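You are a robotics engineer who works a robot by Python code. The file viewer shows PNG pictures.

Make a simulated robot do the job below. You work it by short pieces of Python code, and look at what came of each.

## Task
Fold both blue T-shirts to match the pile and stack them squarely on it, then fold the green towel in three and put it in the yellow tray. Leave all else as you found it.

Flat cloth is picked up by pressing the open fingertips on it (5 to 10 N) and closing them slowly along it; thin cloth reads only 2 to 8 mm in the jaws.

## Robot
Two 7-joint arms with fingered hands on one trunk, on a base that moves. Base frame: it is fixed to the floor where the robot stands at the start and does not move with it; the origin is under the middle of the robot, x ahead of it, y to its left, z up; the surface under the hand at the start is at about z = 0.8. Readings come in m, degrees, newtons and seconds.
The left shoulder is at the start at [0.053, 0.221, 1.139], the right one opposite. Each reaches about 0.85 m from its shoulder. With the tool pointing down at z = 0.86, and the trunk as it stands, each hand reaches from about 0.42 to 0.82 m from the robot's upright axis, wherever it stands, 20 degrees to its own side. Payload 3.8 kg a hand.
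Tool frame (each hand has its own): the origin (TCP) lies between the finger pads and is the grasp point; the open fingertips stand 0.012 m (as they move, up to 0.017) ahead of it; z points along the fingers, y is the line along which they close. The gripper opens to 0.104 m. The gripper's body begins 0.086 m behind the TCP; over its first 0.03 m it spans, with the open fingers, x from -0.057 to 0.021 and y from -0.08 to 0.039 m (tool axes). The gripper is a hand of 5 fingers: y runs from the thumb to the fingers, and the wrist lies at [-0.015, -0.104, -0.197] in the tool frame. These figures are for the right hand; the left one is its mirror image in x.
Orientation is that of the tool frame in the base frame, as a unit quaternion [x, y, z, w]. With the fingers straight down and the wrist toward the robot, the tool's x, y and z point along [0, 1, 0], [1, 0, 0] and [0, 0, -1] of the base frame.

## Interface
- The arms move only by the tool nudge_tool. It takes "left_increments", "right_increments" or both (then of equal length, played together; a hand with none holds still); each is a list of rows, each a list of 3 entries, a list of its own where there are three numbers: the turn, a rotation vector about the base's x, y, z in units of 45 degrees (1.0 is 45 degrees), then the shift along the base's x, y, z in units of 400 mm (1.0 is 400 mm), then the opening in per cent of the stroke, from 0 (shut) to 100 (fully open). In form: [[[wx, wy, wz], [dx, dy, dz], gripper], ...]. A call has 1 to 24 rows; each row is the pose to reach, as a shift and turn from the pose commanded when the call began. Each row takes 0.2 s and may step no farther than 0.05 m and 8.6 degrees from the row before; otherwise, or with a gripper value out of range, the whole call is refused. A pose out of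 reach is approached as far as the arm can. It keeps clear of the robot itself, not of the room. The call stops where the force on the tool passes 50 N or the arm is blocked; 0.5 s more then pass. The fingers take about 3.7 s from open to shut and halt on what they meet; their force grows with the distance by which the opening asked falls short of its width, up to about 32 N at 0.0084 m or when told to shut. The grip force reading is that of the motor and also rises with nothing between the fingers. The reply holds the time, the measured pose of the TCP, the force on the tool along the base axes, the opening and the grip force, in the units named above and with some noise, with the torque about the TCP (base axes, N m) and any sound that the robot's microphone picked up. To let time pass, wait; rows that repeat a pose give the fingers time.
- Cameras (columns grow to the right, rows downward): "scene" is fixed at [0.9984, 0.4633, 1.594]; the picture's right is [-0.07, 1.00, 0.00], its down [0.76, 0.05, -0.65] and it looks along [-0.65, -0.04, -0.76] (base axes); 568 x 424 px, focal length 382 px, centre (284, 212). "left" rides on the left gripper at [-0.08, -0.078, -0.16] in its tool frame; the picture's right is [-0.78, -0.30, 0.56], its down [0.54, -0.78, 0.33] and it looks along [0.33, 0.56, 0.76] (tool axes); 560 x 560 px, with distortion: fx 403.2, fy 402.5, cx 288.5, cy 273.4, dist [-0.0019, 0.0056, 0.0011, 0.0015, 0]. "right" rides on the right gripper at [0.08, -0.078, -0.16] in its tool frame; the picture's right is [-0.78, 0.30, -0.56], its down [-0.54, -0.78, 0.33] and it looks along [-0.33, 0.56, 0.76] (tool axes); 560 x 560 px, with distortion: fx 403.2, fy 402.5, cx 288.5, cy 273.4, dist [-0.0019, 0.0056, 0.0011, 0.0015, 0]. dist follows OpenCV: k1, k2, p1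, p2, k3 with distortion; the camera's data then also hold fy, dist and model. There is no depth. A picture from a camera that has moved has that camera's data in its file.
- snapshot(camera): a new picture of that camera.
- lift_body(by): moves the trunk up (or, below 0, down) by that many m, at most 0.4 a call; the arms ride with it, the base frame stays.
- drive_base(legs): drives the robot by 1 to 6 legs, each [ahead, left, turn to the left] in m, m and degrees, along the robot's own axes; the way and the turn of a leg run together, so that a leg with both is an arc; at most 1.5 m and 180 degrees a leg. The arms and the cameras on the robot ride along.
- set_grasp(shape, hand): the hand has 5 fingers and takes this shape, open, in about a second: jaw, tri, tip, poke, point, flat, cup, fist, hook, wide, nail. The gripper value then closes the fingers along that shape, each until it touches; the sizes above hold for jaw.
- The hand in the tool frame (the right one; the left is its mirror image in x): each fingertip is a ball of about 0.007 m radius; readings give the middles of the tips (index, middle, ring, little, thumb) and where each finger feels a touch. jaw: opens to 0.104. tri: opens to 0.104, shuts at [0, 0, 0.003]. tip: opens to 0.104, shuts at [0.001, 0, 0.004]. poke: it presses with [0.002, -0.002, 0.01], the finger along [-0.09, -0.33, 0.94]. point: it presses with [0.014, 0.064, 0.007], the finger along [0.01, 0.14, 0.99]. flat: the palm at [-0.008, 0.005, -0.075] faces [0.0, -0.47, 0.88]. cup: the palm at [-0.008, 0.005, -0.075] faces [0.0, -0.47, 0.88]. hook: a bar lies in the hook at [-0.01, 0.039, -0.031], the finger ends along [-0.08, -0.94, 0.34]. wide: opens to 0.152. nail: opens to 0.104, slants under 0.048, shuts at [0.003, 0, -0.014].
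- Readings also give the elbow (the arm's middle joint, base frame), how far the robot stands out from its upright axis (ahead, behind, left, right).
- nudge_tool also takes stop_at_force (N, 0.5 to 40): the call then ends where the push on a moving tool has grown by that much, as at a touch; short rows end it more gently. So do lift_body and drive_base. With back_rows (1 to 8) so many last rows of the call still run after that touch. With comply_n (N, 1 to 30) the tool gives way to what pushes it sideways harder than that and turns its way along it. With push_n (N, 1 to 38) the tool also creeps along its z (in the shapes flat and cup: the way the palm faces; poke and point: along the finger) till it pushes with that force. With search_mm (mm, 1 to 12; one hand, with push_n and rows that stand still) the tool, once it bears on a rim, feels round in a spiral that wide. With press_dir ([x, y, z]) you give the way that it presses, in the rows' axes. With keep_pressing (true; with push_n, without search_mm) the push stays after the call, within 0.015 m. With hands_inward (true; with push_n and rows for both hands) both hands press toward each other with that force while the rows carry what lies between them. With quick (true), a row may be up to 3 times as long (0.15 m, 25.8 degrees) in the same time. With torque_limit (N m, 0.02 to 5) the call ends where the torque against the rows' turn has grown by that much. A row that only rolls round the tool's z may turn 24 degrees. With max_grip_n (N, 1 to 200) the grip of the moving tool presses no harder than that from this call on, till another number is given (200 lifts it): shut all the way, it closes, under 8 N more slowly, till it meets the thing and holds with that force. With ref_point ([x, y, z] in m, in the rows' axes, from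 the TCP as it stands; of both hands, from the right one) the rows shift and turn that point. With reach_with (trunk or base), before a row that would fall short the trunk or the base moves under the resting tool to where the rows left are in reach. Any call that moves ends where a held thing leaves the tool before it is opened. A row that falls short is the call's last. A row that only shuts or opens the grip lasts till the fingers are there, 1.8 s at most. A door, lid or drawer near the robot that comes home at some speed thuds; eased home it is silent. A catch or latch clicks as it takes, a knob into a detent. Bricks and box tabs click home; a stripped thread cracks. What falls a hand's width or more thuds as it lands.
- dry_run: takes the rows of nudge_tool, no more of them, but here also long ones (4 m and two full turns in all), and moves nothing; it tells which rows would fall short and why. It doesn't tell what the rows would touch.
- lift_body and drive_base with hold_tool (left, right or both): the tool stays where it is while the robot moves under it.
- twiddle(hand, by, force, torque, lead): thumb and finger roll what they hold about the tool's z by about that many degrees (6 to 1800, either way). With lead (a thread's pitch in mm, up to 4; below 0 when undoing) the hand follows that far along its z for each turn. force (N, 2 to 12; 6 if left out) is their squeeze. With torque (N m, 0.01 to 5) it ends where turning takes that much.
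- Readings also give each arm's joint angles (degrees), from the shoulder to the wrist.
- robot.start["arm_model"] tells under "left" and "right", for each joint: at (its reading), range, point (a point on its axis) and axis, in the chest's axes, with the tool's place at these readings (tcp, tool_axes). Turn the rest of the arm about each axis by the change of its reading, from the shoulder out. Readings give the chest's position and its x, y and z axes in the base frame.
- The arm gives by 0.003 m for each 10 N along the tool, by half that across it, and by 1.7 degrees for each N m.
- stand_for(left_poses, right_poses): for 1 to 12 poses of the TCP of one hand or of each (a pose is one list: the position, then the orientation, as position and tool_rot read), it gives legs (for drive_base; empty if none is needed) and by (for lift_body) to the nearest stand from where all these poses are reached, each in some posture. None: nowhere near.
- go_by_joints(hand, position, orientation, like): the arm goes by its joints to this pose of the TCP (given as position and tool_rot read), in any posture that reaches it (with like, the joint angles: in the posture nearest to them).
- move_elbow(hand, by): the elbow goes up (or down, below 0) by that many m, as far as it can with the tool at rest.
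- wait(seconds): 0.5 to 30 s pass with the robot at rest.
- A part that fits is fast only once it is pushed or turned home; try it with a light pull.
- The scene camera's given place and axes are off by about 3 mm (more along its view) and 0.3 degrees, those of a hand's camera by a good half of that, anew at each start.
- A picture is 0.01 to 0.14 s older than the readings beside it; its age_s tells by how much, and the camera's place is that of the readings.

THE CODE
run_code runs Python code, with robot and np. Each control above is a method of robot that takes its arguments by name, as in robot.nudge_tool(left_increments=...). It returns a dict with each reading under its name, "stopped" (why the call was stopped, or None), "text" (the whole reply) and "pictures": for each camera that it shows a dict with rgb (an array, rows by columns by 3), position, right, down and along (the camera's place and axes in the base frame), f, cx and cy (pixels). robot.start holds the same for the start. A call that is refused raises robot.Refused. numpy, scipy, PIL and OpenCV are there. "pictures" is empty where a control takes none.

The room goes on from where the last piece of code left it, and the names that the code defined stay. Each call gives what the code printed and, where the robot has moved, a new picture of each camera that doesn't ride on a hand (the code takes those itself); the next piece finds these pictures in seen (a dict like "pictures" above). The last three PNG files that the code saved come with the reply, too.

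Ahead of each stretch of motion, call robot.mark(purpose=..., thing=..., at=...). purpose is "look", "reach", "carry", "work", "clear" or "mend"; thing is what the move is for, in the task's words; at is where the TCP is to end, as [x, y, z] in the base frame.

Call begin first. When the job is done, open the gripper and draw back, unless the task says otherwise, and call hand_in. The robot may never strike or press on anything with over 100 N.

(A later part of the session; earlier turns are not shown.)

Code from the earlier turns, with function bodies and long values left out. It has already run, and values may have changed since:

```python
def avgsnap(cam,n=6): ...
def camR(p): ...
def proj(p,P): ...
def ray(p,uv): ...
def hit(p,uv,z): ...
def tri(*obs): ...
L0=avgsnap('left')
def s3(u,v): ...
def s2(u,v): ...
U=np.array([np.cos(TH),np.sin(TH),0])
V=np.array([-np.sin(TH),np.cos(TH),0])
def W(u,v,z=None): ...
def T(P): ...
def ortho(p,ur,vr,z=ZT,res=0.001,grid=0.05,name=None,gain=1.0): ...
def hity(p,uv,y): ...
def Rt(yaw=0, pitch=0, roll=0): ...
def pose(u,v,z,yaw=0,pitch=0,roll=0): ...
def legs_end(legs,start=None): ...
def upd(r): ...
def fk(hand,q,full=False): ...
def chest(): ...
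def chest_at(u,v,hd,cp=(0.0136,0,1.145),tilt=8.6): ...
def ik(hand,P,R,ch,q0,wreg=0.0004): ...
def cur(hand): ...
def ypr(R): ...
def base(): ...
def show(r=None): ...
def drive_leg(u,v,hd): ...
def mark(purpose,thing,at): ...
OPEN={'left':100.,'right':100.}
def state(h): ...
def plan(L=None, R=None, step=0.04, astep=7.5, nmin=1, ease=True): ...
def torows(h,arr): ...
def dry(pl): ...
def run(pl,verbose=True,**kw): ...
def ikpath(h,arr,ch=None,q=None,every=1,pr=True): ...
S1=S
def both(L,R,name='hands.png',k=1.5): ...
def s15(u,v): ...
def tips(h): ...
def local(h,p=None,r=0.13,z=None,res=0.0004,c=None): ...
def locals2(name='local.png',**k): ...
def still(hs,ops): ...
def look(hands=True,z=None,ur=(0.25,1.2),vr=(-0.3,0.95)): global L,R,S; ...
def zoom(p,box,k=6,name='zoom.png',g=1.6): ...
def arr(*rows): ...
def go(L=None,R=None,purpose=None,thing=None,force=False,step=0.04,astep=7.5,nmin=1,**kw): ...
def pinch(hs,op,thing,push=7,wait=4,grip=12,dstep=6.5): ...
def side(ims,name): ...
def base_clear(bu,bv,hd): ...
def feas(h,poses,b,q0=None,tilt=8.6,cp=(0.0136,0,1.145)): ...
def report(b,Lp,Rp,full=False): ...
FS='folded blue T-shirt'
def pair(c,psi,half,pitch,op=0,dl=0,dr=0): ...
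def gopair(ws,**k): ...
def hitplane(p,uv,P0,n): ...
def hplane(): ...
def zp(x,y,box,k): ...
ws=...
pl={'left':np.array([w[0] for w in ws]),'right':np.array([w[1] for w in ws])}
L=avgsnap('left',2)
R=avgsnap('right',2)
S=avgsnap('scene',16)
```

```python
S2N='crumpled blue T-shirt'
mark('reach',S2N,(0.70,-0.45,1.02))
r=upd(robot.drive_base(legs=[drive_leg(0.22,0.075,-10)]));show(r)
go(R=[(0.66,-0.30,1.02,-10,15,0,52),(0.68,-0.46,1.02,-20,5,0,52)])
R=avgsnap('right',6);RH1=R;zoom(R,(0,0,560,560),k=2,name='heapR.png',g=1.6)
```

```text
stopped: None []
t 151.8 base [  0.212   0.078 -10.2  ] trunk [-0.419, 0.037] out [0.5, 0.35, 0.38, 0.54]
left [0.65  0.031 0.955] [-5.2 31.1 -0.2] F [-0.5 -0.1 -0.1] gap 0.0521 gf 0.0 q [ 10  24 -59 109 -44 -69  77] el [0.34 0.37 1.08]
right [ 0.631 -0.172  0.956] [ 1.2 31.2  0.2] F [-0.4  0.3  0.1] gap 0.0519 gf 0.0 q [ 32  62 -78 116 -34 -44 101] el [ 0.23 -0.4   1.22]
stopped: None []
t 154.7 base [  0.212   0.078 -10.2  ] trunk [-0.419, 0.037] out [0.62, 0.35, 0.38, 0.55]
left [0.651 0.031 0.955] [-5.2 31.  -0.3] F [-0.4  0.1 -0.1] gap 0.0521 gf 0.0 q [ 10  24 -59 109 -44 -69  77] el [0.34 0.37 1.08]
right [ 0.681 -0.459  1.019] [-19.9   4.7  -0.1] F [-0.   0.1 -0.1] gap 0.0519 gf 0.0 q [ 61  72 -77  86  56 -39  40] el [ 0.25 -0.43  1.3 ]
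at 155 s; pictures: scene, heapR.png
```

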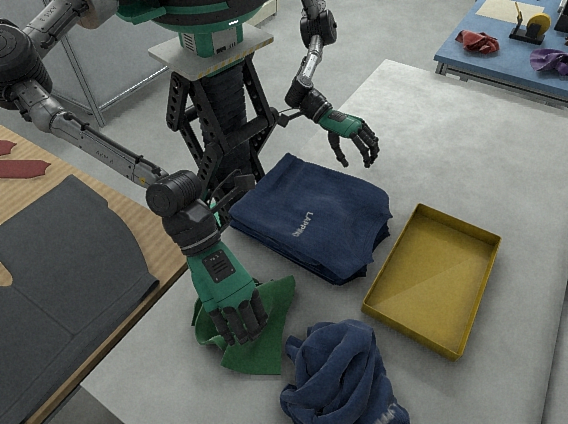

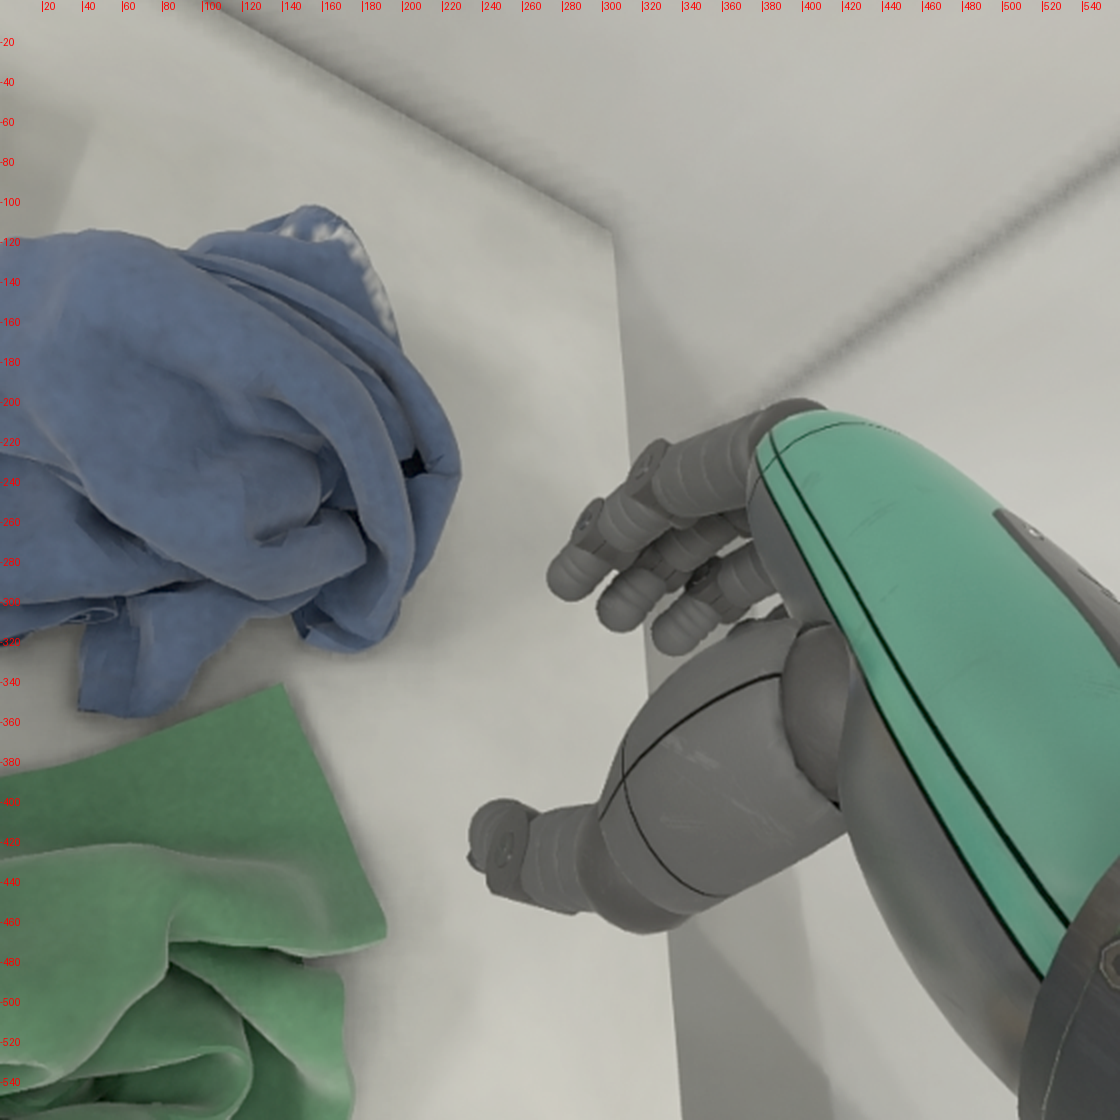

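```python
R=avgsnap('right',16);RH1=R
def zoomc(p,box,k,name=None,lo=1,hi=99,sharp=True):
    im=p['rgb'][box[1]:box[3],box[0]:box[2]].astype(float)
    m=(im[...,2]>im[...,0]*1.25)|(im[...,1]>im[...,0]*1.25)
    g=im.mean(2);a,b=np.percentile(g[m] if m.sum()>50 else g,[lo,hi])
    im=np.clip((im-a*0.7)/(b*1.15-a*0.7),0,1)*255
    q=dict(p);q['rgb']=p['rgb'].copy();q['rgb'][box[1]:box[3],box[0]:box[2]]=im.astype(np.uint8)
    return zoom(q,box,k=k,name=name or '/tmp/z.png',g=1.0)
zoomc(R,(0,90,245,370),5,'heapR.png')
L=avgsnap('left',8);zoom(L,(0,0,560,560),k=2,name='heapL.png')
```

```text
at 155 s; pictures: heapR.png, heapL.png
```

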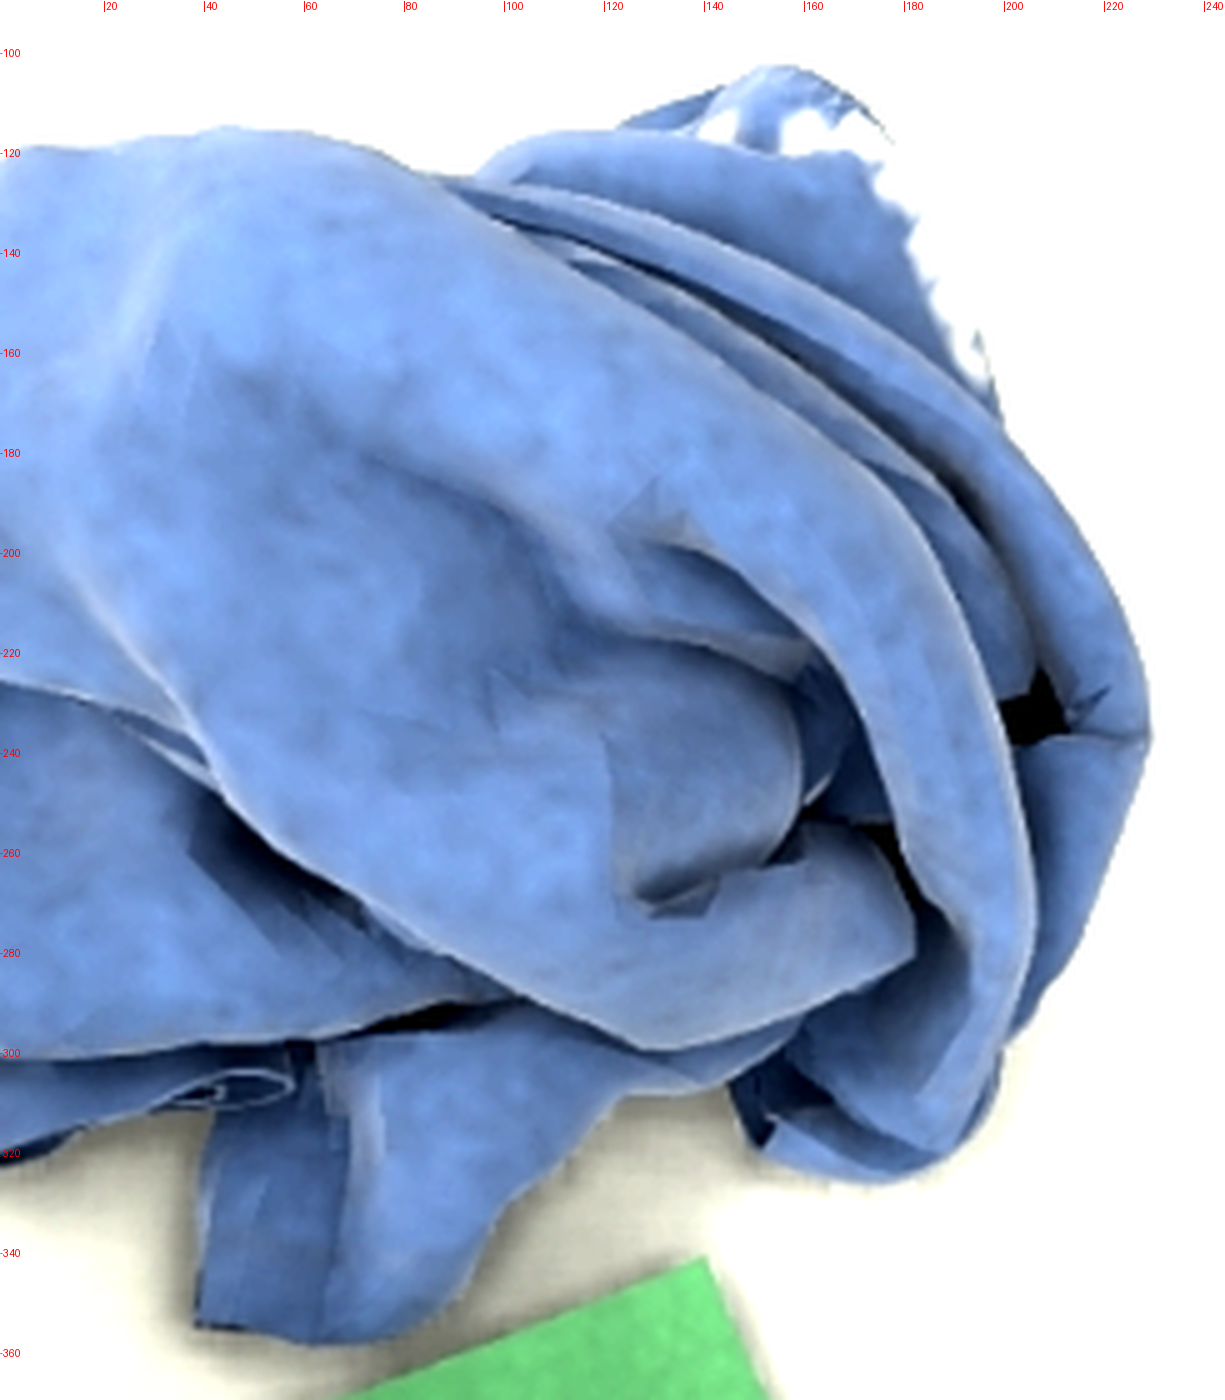

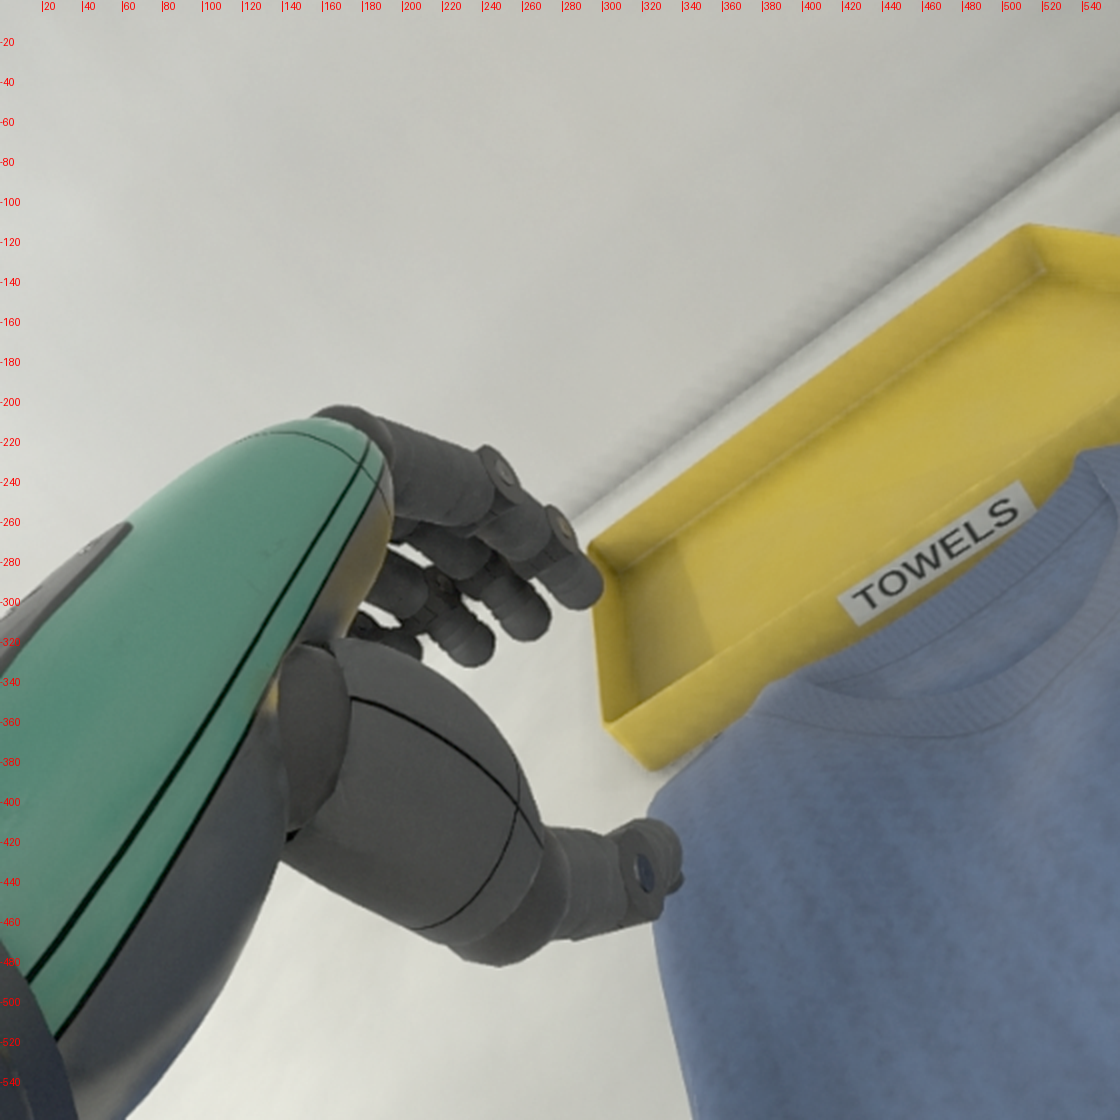

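```python
go(R=[(0.725,-0.37,0.965,-10,0,0,52)],purpose='reach',thing=S2N)
R=avgsnap('right',12);RH2=R;zoomc(R,(0,100,400,500),3,'heapR.png')
```

```text
stopped: None []
t 156.0 base [  0.212   0.078 -10.2  ] trunk [-0.419, 0.037] out [0.65, 0.35, 0.38, 0.52]
left [0.652 0.031 0.955] [-5.2 31.  -0.3] F [-0.3 -0.1 -0.2] gap 0.0521 gf 0.0 q [ 10  24 -59 109 -44 -69  77] el [0.34 0.37 1.08]
right [ 0.726 -0.37   0.964] [-10.3   0.1   0.1] F [-0.2  0.2  0. ] gap 0.0519 gf 0.1 q [ 60  57 -78  78  57 -40  33] el [ 0.31 -0.4   1.26]
at 156 s; pictures: scene, heapR.png
```

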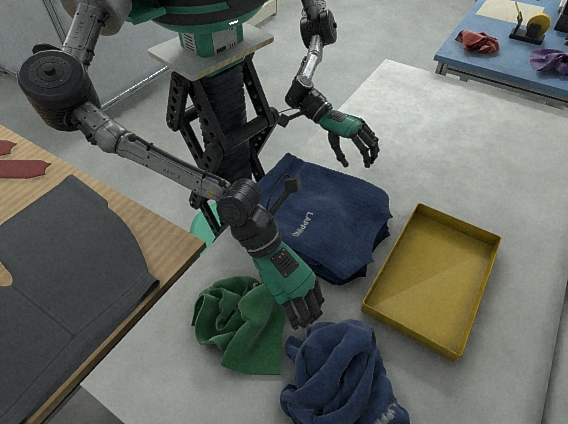

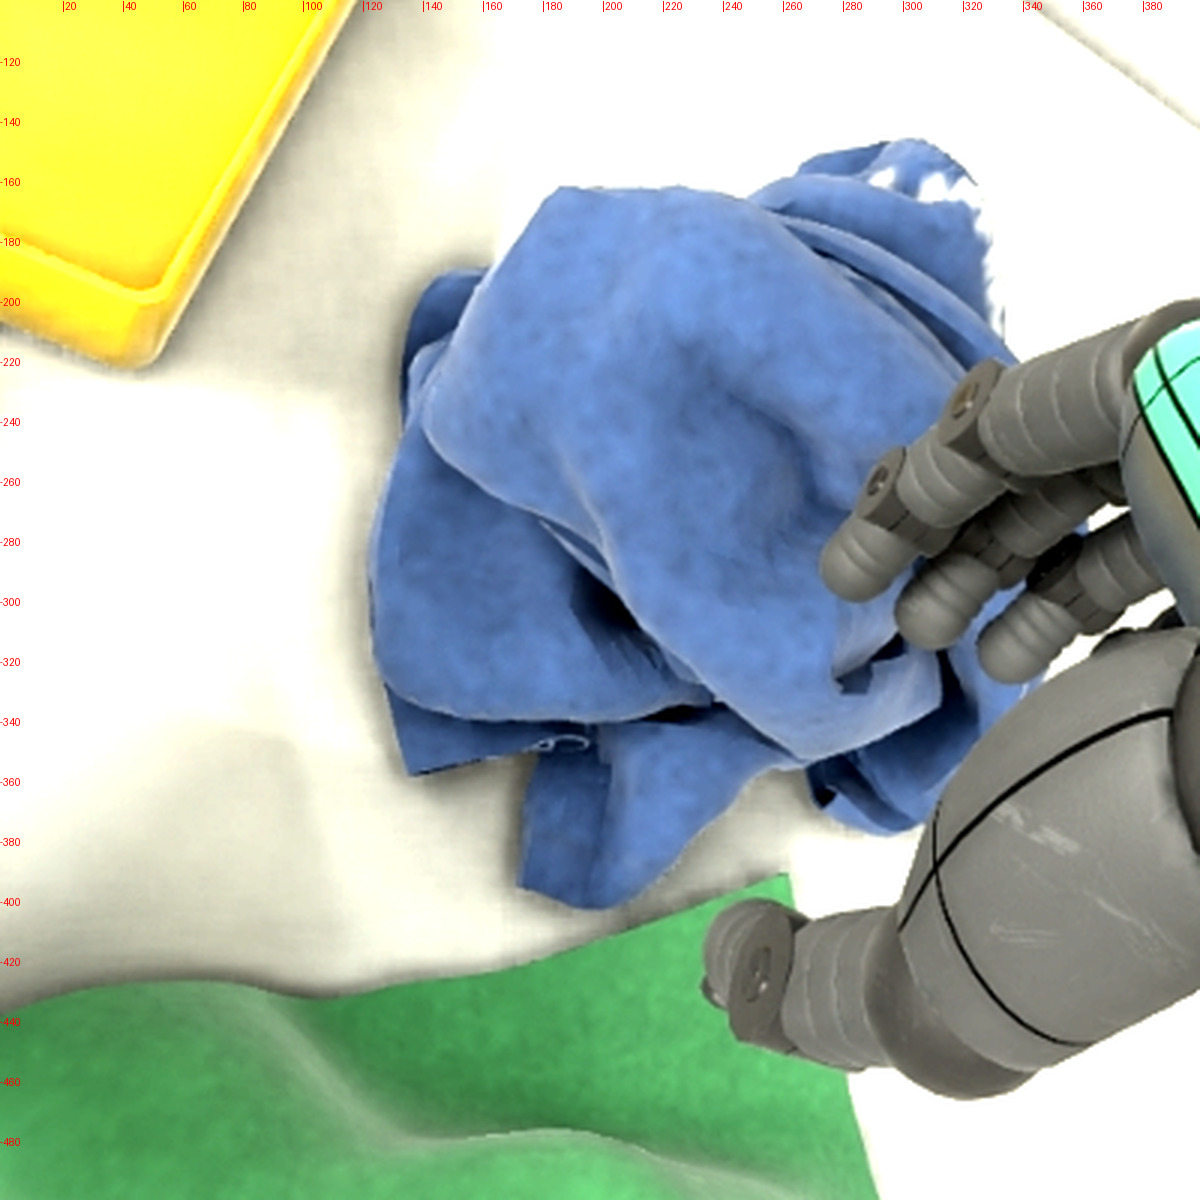

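```python
zoomc(RH2,(110,290,290,415),7,'heapR.png')
print('corner',[ (T(x[0]).round(3),np.round(x[1],4)) for x in [tri((RH2,(135,357)),(L0,(299.5,221)),(S,(307,326.5)))]])
print('loop',[ (T(x[0]).round(3),np.round(x[1],4)) for x in [tri((RH2,(195,346.5)),(RH1,(57.5,305.5)))]])
print('protr',[ (T(x[0]).round(3),np.round(x[1],4)) for x in [tri((RH2,(171,395)),(RH1,(38,354.5)),(S,(290.5,334.5)))]])
print('top',[ (T(x[0]).round(3),np.round(x[1],4)) for x in [tri((RH2,(265,353)),(RH1,(130,299)))]])
side([ortho(RH2,(0.66,0.9),(-0.48,-0.24),z=0.82,res=0.0004,grid=0.02,gain=1.7),ortho(L0,(0.66,0.9),(-0.48,-0.24),z=0.82,res=0.0004,grid=0.02,gain=1.7)],'local.png')
```

```text
corner [(array([ 0.741, -0.334,  0.804]), array([0.0039, 0.0022, 0.0022]))]
loop [(array([ 0.761, -0.38 ,  0.81 ]), array([0.0001, 0.0001]))]
protr [(array([ 0.72 , -0.372,  0.811]), array([0.001 , 0.0037, 0.0039]))]
top [(array([ 0.766, -0.429,  0.841]), array([0.001, 0.001]))]
at 156 s; pictures: heapR.png, local.png
```

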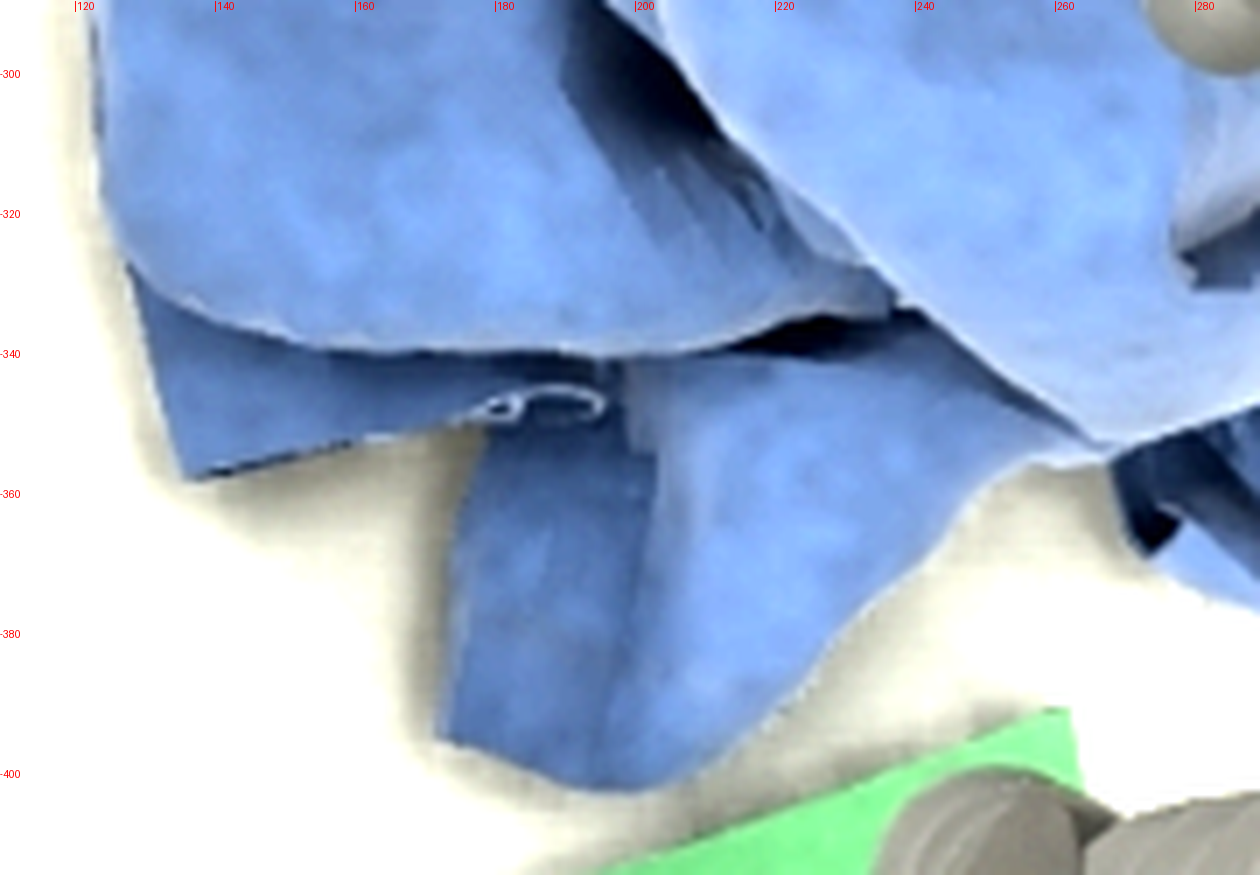

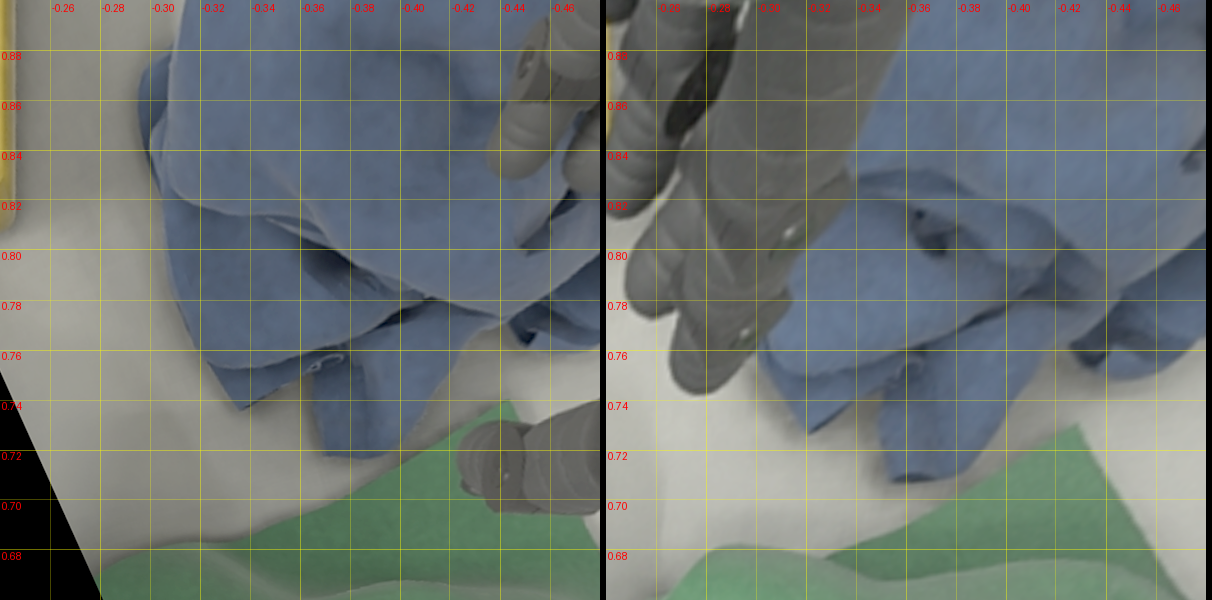

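```python
S=S1
for z in (0.87,0.89):
    side([ortho(p,(0.72,0.98),(-0.54,-0.28),z=z,res=0.00055,grid=0.02,gain=1.7) for p in (RH1,RH2,S1)],'h%d.png'%(z*100))
```

```text
at 156 s; pictures: h87.png, h89.png
```

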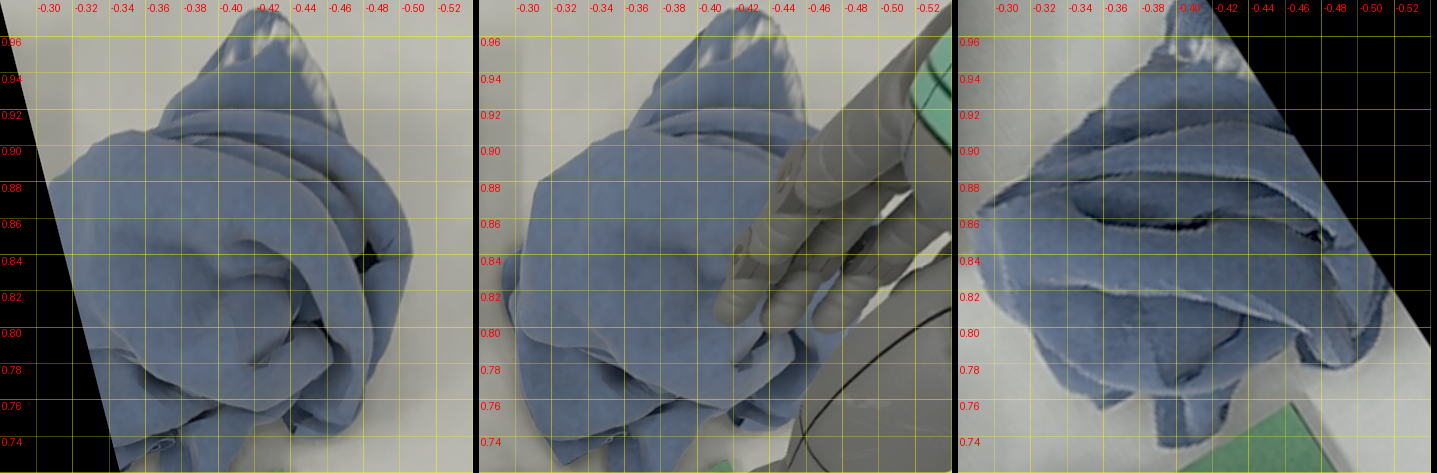

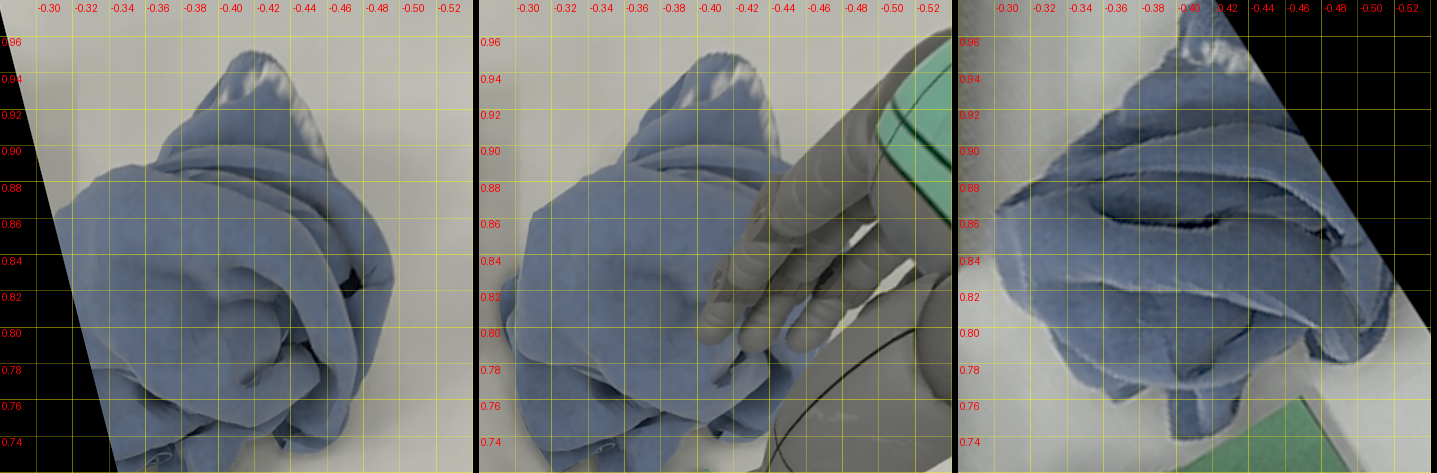

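```python
go(R=[(0.80,-0.38,0.96,-16,15,0,56),(0.828,-0.385,0.925,-18,20,0,56),(0.84,-0.388,0.882,-18,20,0,56)],purpose='reach',thing=S2N,step=0.03)
def shut(hs,grip=20,op=0,n=None):
    o=max(OPEN[h] for h in hs);n=n or max(2,int(o/7))
    r=upd(robot.nudge_tool(**still(hs,list(np.linspace(o,op,n+1)[1:])+[op]),max_grip_n=grip))
    for h in hs: OPEN[h]=op
    show(r);return r
mark('work',S2N,(0.84,-0.388,0.882));shut(['right'],22)
R=avgsnap('right',2);S=avgsnap('scene',2);side([zoom(R,(0,0,560,560),k=1),zoom(S,(180,190,460,424),k=3)],'zoom.png')
```

```text
stopped: None []
t 157.8 base [  0.212   0.078 -10.2  ] trunk [-0.419, 0.037] out [0.75, 0.35, 0.38, 0.4]
left [0.652 0.031 0.955] [-5.2 31.  -0.3] F [-0.5 -0.1 -0.3] gap 0.0521 gf 0.0 q [ 10  24 -59 109 -44 -69  77] el [0.34 0.37 1.08]
right [ 0.839 -0.388  0.882] [-17.6  20.1  -0. ] F [-0.3 -0.1  0.3] gap 0.0583 gf 0.0 q [ 55  23 -74  24  21  -8  57] el [ 0.4  -0.27  1.2 ]
stopped: None [('left_mean force', [-0.21, -0.37, -0.29]), ('right_mean force', [-0.21, -0.29, 0.15])]
t 160.3 base [  0.212   0.078 -10.2  ] trunk [-0.419, 0.037] out [0.74, 0.35, 0.38, 0.4]
left [0.652 0.031 0.955] [-5.2 31.  -0.3] F [-0.4 -0.  -0.1] gap 0.0521 gf 0.1 q [ 10  24 -59 109 -44 -69  77] el [0.34 0.37 1.08]
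right [ 0.84  -0.388  0.882] [-17.7  20.2  -0.1] F [-0.4  0.   0.1] gap 0.0079 gf 21.8 q [ 55  23 -73  23  21  -8  57] el [ 0.4  -0.27  1.2 ]
at 160 s; pictures: scene, zoom.png
```

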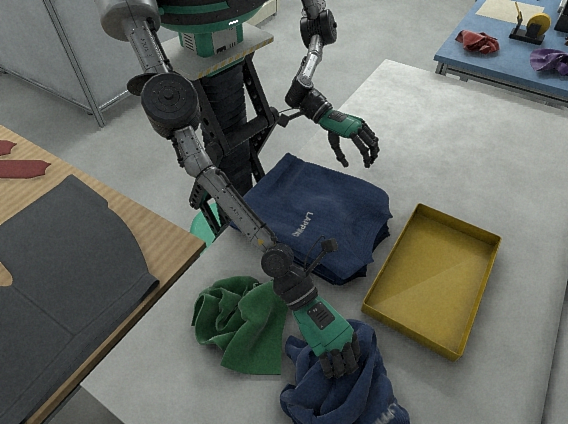

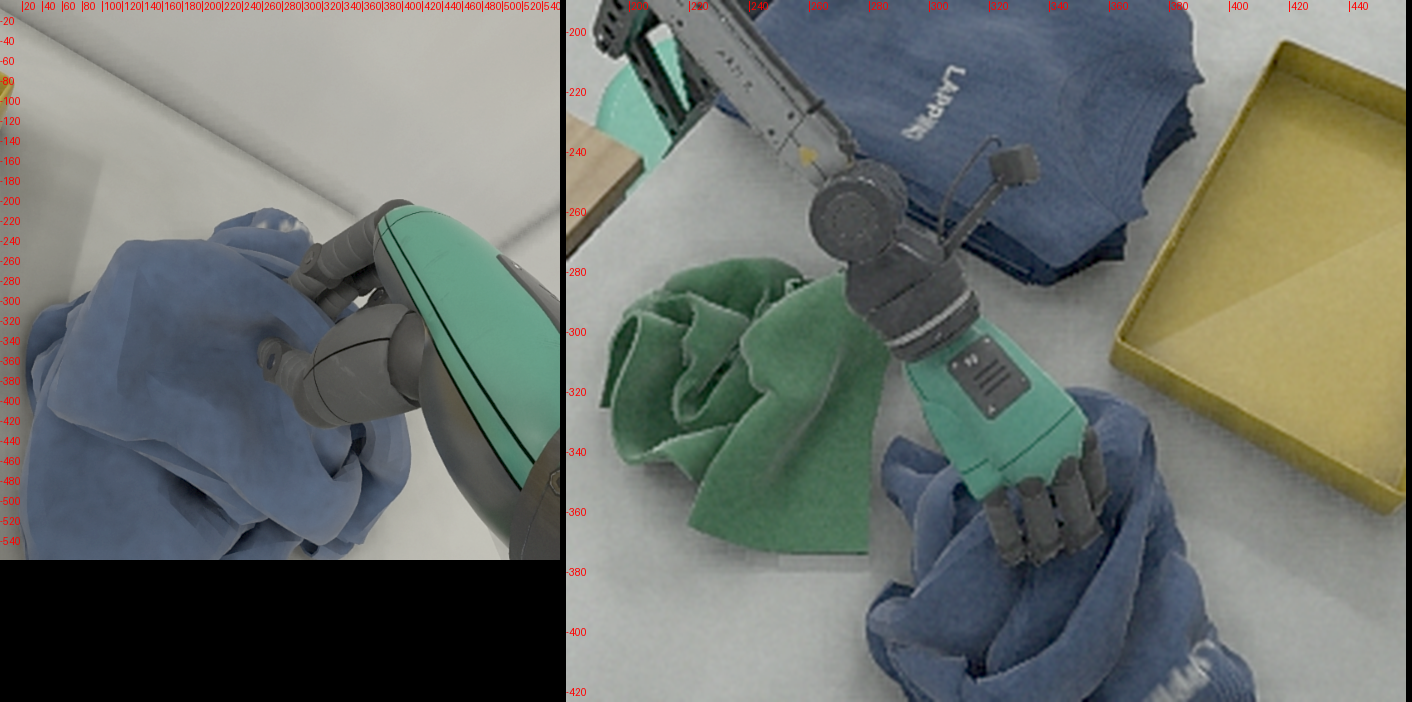

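```python
go(R=[(0.84,-0.388,1.1,-18,25,0,0),(0.84,-0.375,1.35,-15,40,0,0),(0.83,-0.36,1.52,-12,55,0,0)],purpose='carry',thing=S2N,step=0.04)
S=avgsnap('scene',2);zoom(S,(0,0,568,424),k=2)
```

```text
stopped: None []
t 164.2 base [  0.212   0.078 -10.2  ] trunk [-0.419, 0.037] out [0.7, 0.35, 0.38, 0.51]
left [0.652 0.031 0.954] [-5.2 31.  -0.3] F [-0.4  0.1 -0.3] gap 0.0521 gf 0.1 q [ 10  24 -59 109 -44 -69  78] el [0.34 0.37 1.08]
right [ 0.83 -0.36  1.52] [-12.1  54.8   0.3] F [-0.4  0.3 -1.3] gap 0.0062 gf 21.6 q [ 91  53 -57  84  37 -43  40] el [ 0.34 -0.39  1.37]
at 164 s; pictures: scene, zoom.png
```

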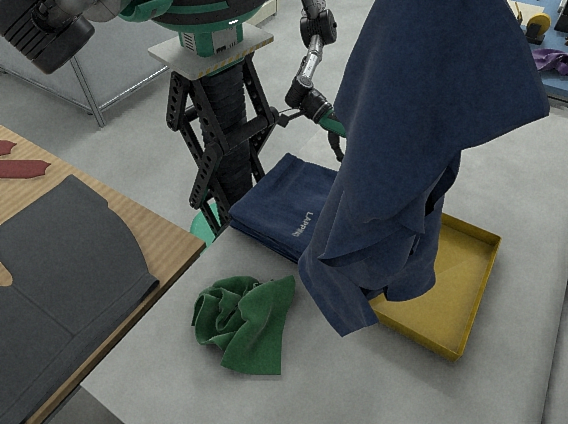

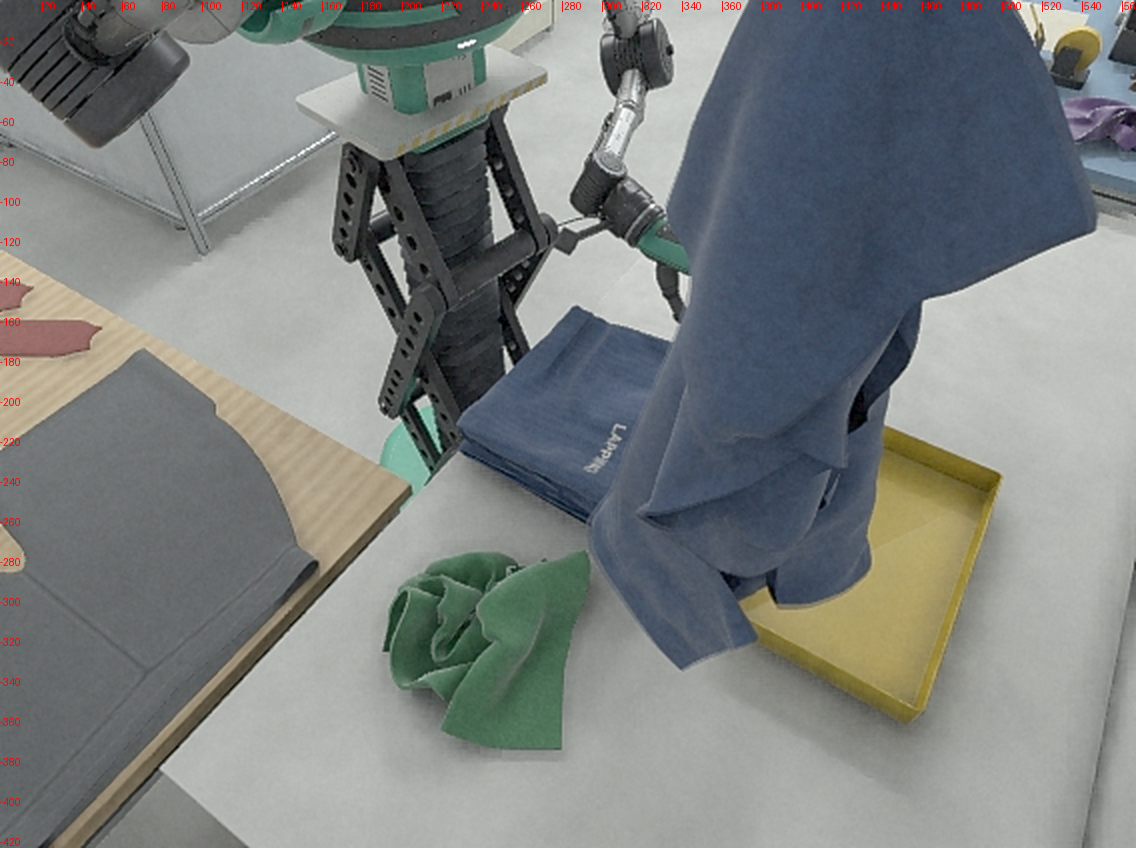

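```python
S=avgsnap('scene',6);SH1=S;L=avgsnap('left',2);R=avgsnap('right',3);RA=R;both(L,R)
zoomc(S,(280,0,568,350),4,'zoom.png')
def hitv(p,uv,v): return T(hitplane(p,uv,W(0,v,0),V))
def hitu(p,uv,u): return T(hitplane(p,uv,W(u,0,0),U))
print(hitv(S,(341,333),-0.42),hitv(S,(341,333),-0.36),hitv(S,(548,113),-0.36))
```

```text
[ 0.8360632  -0.42        1.06812579] [ 0.82249467 -0.36        0.93103601] [ 0.92061689 -0.36        1.43557851]
at 167 s; pictures: hands.png, zoom.png
```

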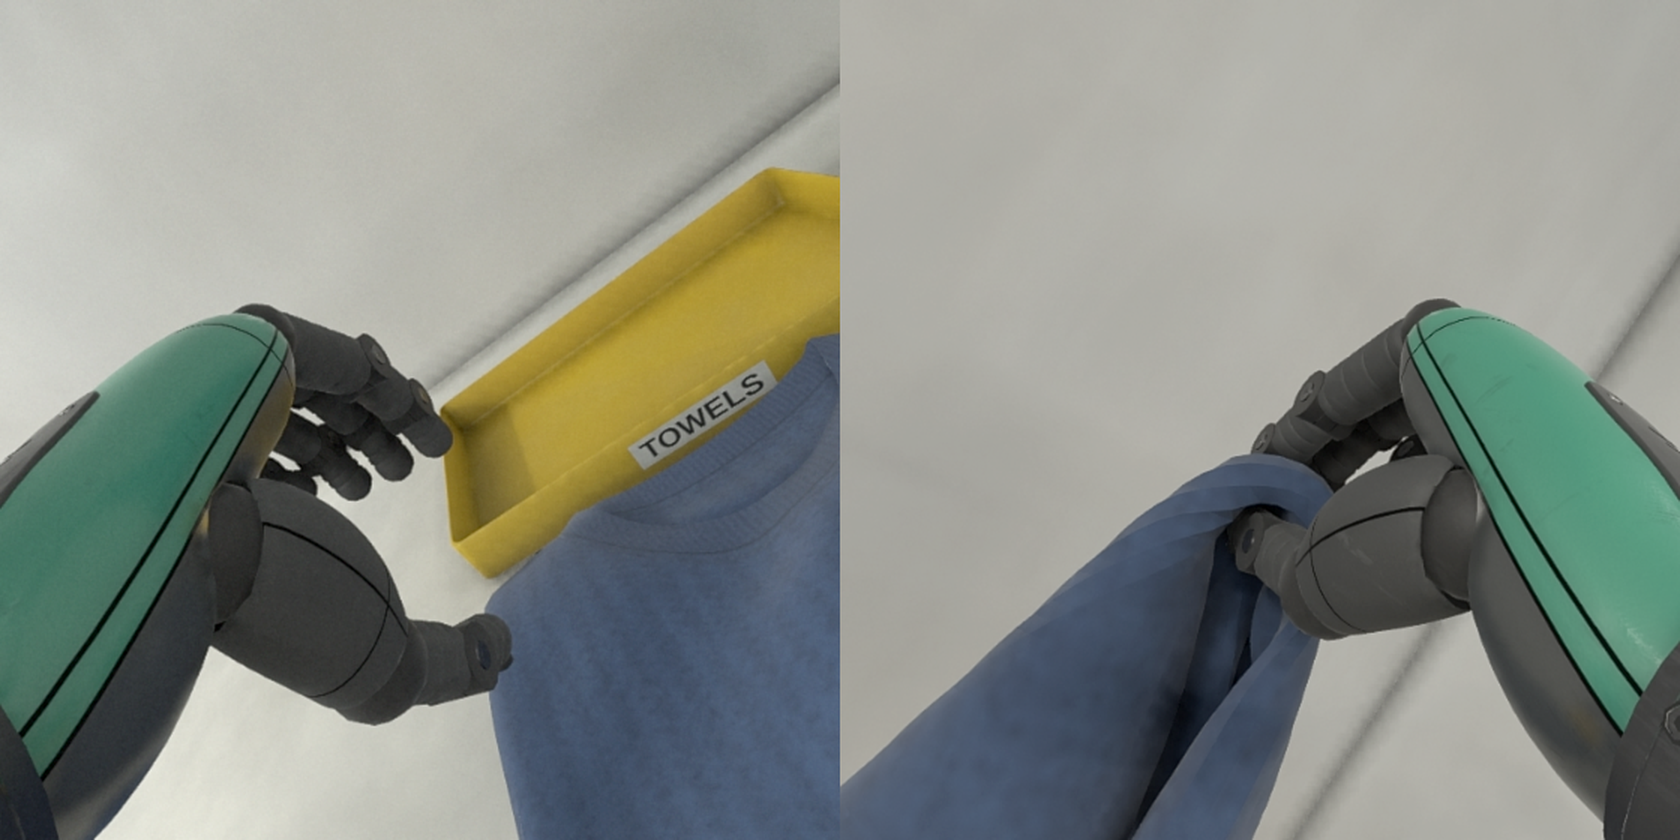

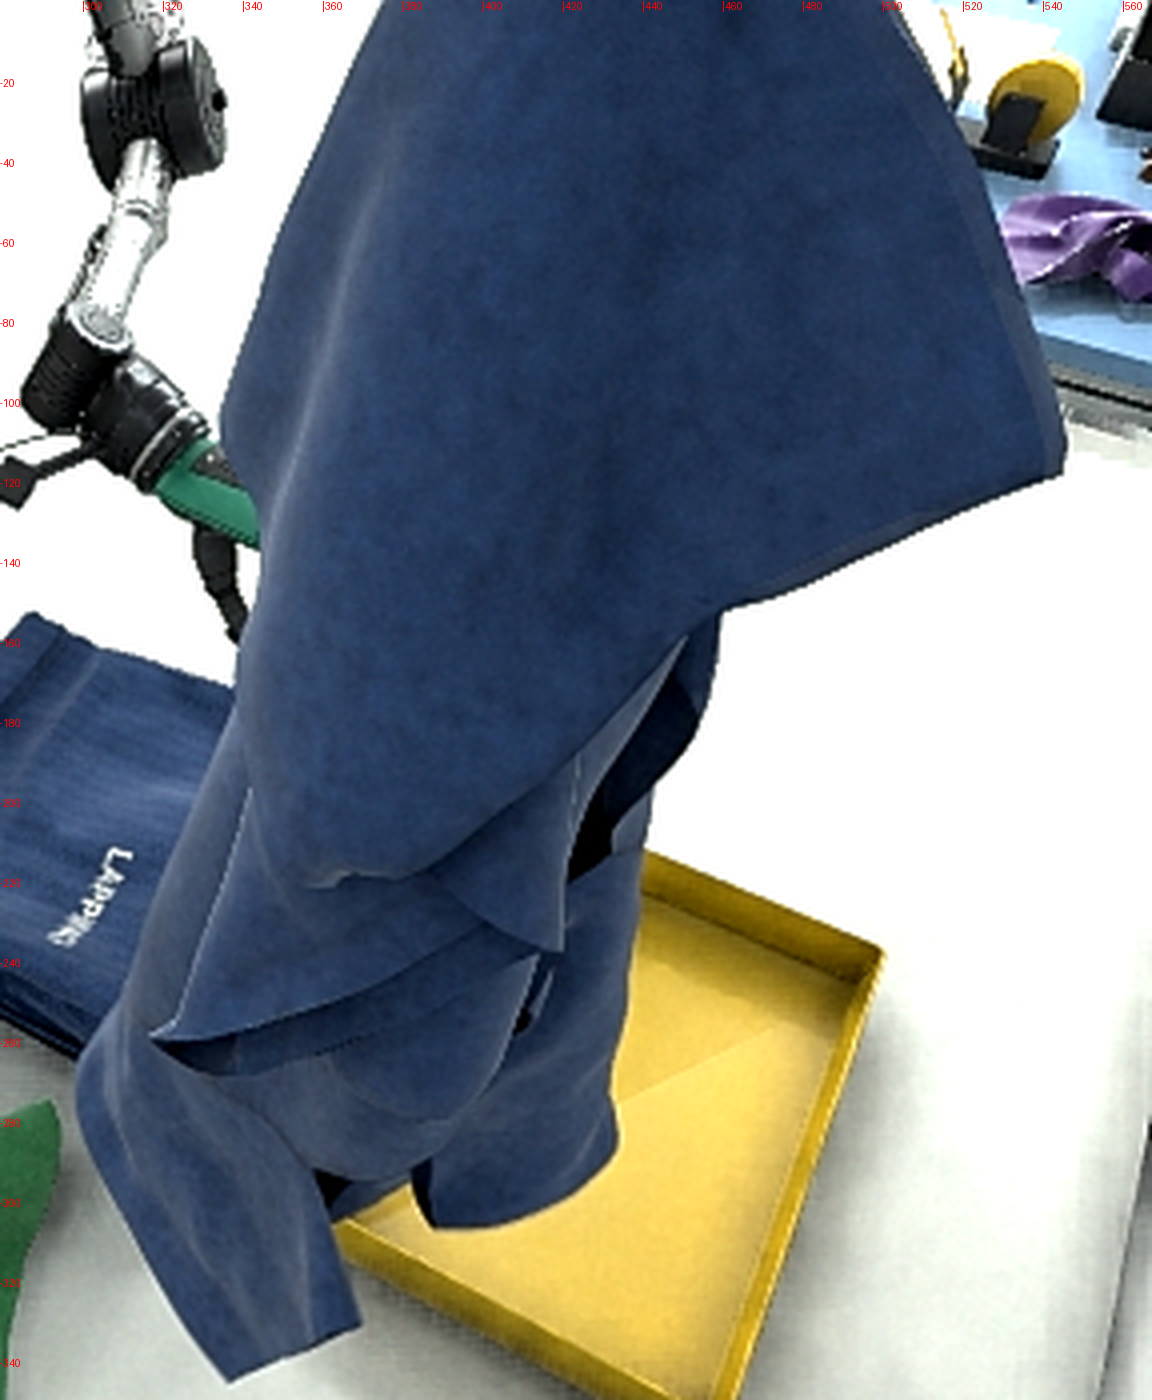

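```python
go(L=[(0.65,0.17,1.08,-35,38,0,65),(0.66,0.37,1.22,-78,42,0,80)],R=[(0.83,-0.26,1.56,-8,57,0,0),(0.83,-0.13,1.56,-5,58,0,0)],purpose='carry',thing=S2N,step=0.035)
mark('carry',S2N,(0.72,0.26,1.56))
r=upd(robot.drive_base(legs=[drive_leg(0.10,0.47,-10)]));show(r)
S=avgsnap('scene',8);L=avgsnap('left',6);SH2=S;LH2=L
zoom(L,(0,0,560,560),k=2,name='left.png');zoomc(S,(300,0,520,200),5,'zoom.png')
```

```text
DRY: [('left hand would fall short', 'row 9, 10, 11, 12, 13, 14 (row 9: joint 7 at its end (1 is at the shoulder); short by 0.024 m and 4.0 degrees; another posture of the arm reaches the last pose; with reach_with the robot looks for a place from which the rows are in reach)')]
Traceback (most recent call last):
  File "code58", line 2, in <module>
    go(L=[(0.65,0.17,1.08,-35,38,0,65),(0.66,0.37,1.22,-78,42,0,80)],R=[(0.83,-0.26,1.56,-8,57,0,0),(0.83,-0.13,1.56,-5,58,0,0)],purpose='carry',thing=S2N,step=0.035)
    ~~^^^^^^^^^^^^^^^^^^^^^^^^^^^^^^^^^^^^^^^^^^^^^^^^^^^^^^^^^^^^^^^^^^^^^^^^^^^^^^^^^^^^^^^^^^^^^^^^^^^^^^^^^^^^^^^^^^^^^^^^^^^^^^^^^^^^^^^^^^^^^^^^^^^^^^^^^^^^^^^^
  File "code19", line 6, in go
    if not force: raise RuntimeError('short')
                  ^^^^^^^^^^^^^^^^^^^^^^^^^^^
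RuntimeError: short
at 168 s; pictures: scene
```

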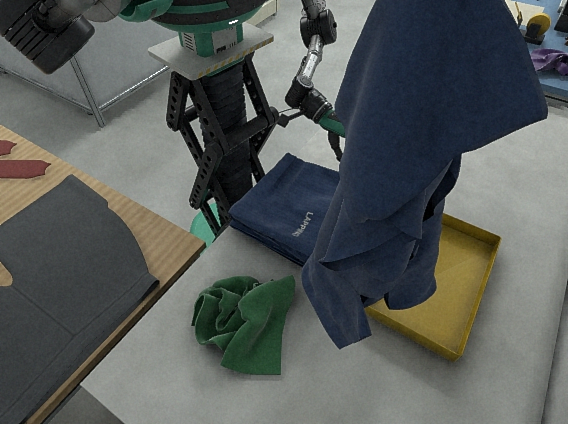

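```python
Rw=[(0.83,-0.26,1.56,-8,57,0,0),(0.83,-0.13,1.56,-5,58,0,0)]
for Lw in ([(0.68,0.20,1.08,-30,15,0,65),(0.70,0.37,1.22,-75,35,0,80)],[(0.70,0.22,1.1,-15,20,0,65),(0.70,0.37,1.25,-70,35,0,80)],[(0.72,0.2,1.1,-30,10,0,65),(0.72,0.37,1.25,-78,38,0,80)]):
    pl=plan(L=Lw,R=Rw,step=0.035);print(dry(pl));ikpath('left',pl['left'],every=3)
```

```text
[('every row is in reach', '')]
left [ 0.65  0.04  0.96 -6.53 28.61 -0.27] err 0.000 0.0 [ 11  27 -57 113 -38 -68  74] [0.35 0.39 1.09]
left [  0.67   0.12   1.02 -16.77  18.34  -0.08] err 0.000 0.0 [ 17  50 -47 128  -1 -64  60] [0.38 0.48 1.16]
left [  0.68   0.2    1.08 -30.24  15.     0.  ] err 0.000 0.0 [ 22  77 -40 132  35 -43  46] [0.37 0.56 1.28]
left [  0.69   0.28   1.14 -47.6   19.12   0.  ] err 0.000 0.0 [ 41  98 -54 123 111 -22 -27] [0.32 0.58 1.37]
left [  0.7    0.34   1.2  -66.26  29.05   0.  ] err 0.000 0.0 [ 53  97 -61 102 159 -50 -82] [0.32 0.58 1.37]
[('every row is in reach', '')]
left [ 0.66  0.04  0.96 -5.25 29.63 -0.27] err 0.000 0.0 [ 11  26 -57 112 -40 -69  75] [0.35 0.38 1.08]
left [ 0.68  0.12  1.02 -7.54 23.23 -0.11] err 0.000 0.0 [ 13  42 -46 126 -15 -69  66] [0.37 0.46 1.13]
left [ 7.000e-01  2.000e-01  1.080e+00 -1.301e+01  2.016e+01 -1.000e-02] err 0.000 0.0 [ 15  64 -34 133  12 -60  61] [0.37 0.53 1.22]
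left [  0.7    0.27   1.15 -25.53  21.61   0.  ] err 0.000 0.0 [-17  60  17 133  50 -51  19] [0.29 0.55 1.21]
left [  0.7    0.33   1.2  -46.28  27.04   0.  ] err 0.000 0.0 [-10  50  31 119  90 -65 -29] [0.3  0.52 1.17]
left [  0.7    0.36   1.24 -66.64  33.77   0.  ] err 0.000 0.0 [  7  52  28  98 111 -85 -52] [0.35 0.52 1.18]
[('every row is in reach', '')]
left [ 0.66  0.04  0.96 -6.33 28.18 -0.27] err 0.000 0.0 [ 11  26 -57 112 -37 -68  73] [0.35 0.38 1.09]
left [  0.7    0.12   1.03 -15.31  15.41  -0.1 ] err 0.000 0.0 [ 21  44 -45 122   5 -67  54] [0.4  0.46 1.15]
left [  0.72   0.19   1.09 -28.17  10.07  -0.  ] err 0.000 0.0 [ 27  62 -34 123  43 -58  32] [0.4  0.52 1.22]
left [  0.72   0.27   1.16 -45.6   14.28   0.  ] err 0.000 0.0 [ 22  86 -25 117  93 -39 -10] [0.35 0.57 1.33]
left [  0.72   0.33   1.21 -64.09  26.09   0.  ] err 0.000 0.0 [ 32  94 -35 101 150 -49 -70] [0.34 0.58 1.37]
left [  0.72   0.37   1.25 -78.    38.     0.  ] err 0.000 0.0 [ 35  83 -31  80 158 -76 -82] [0.36 0.57 1.33]
at 168 s; pictures: scene
```

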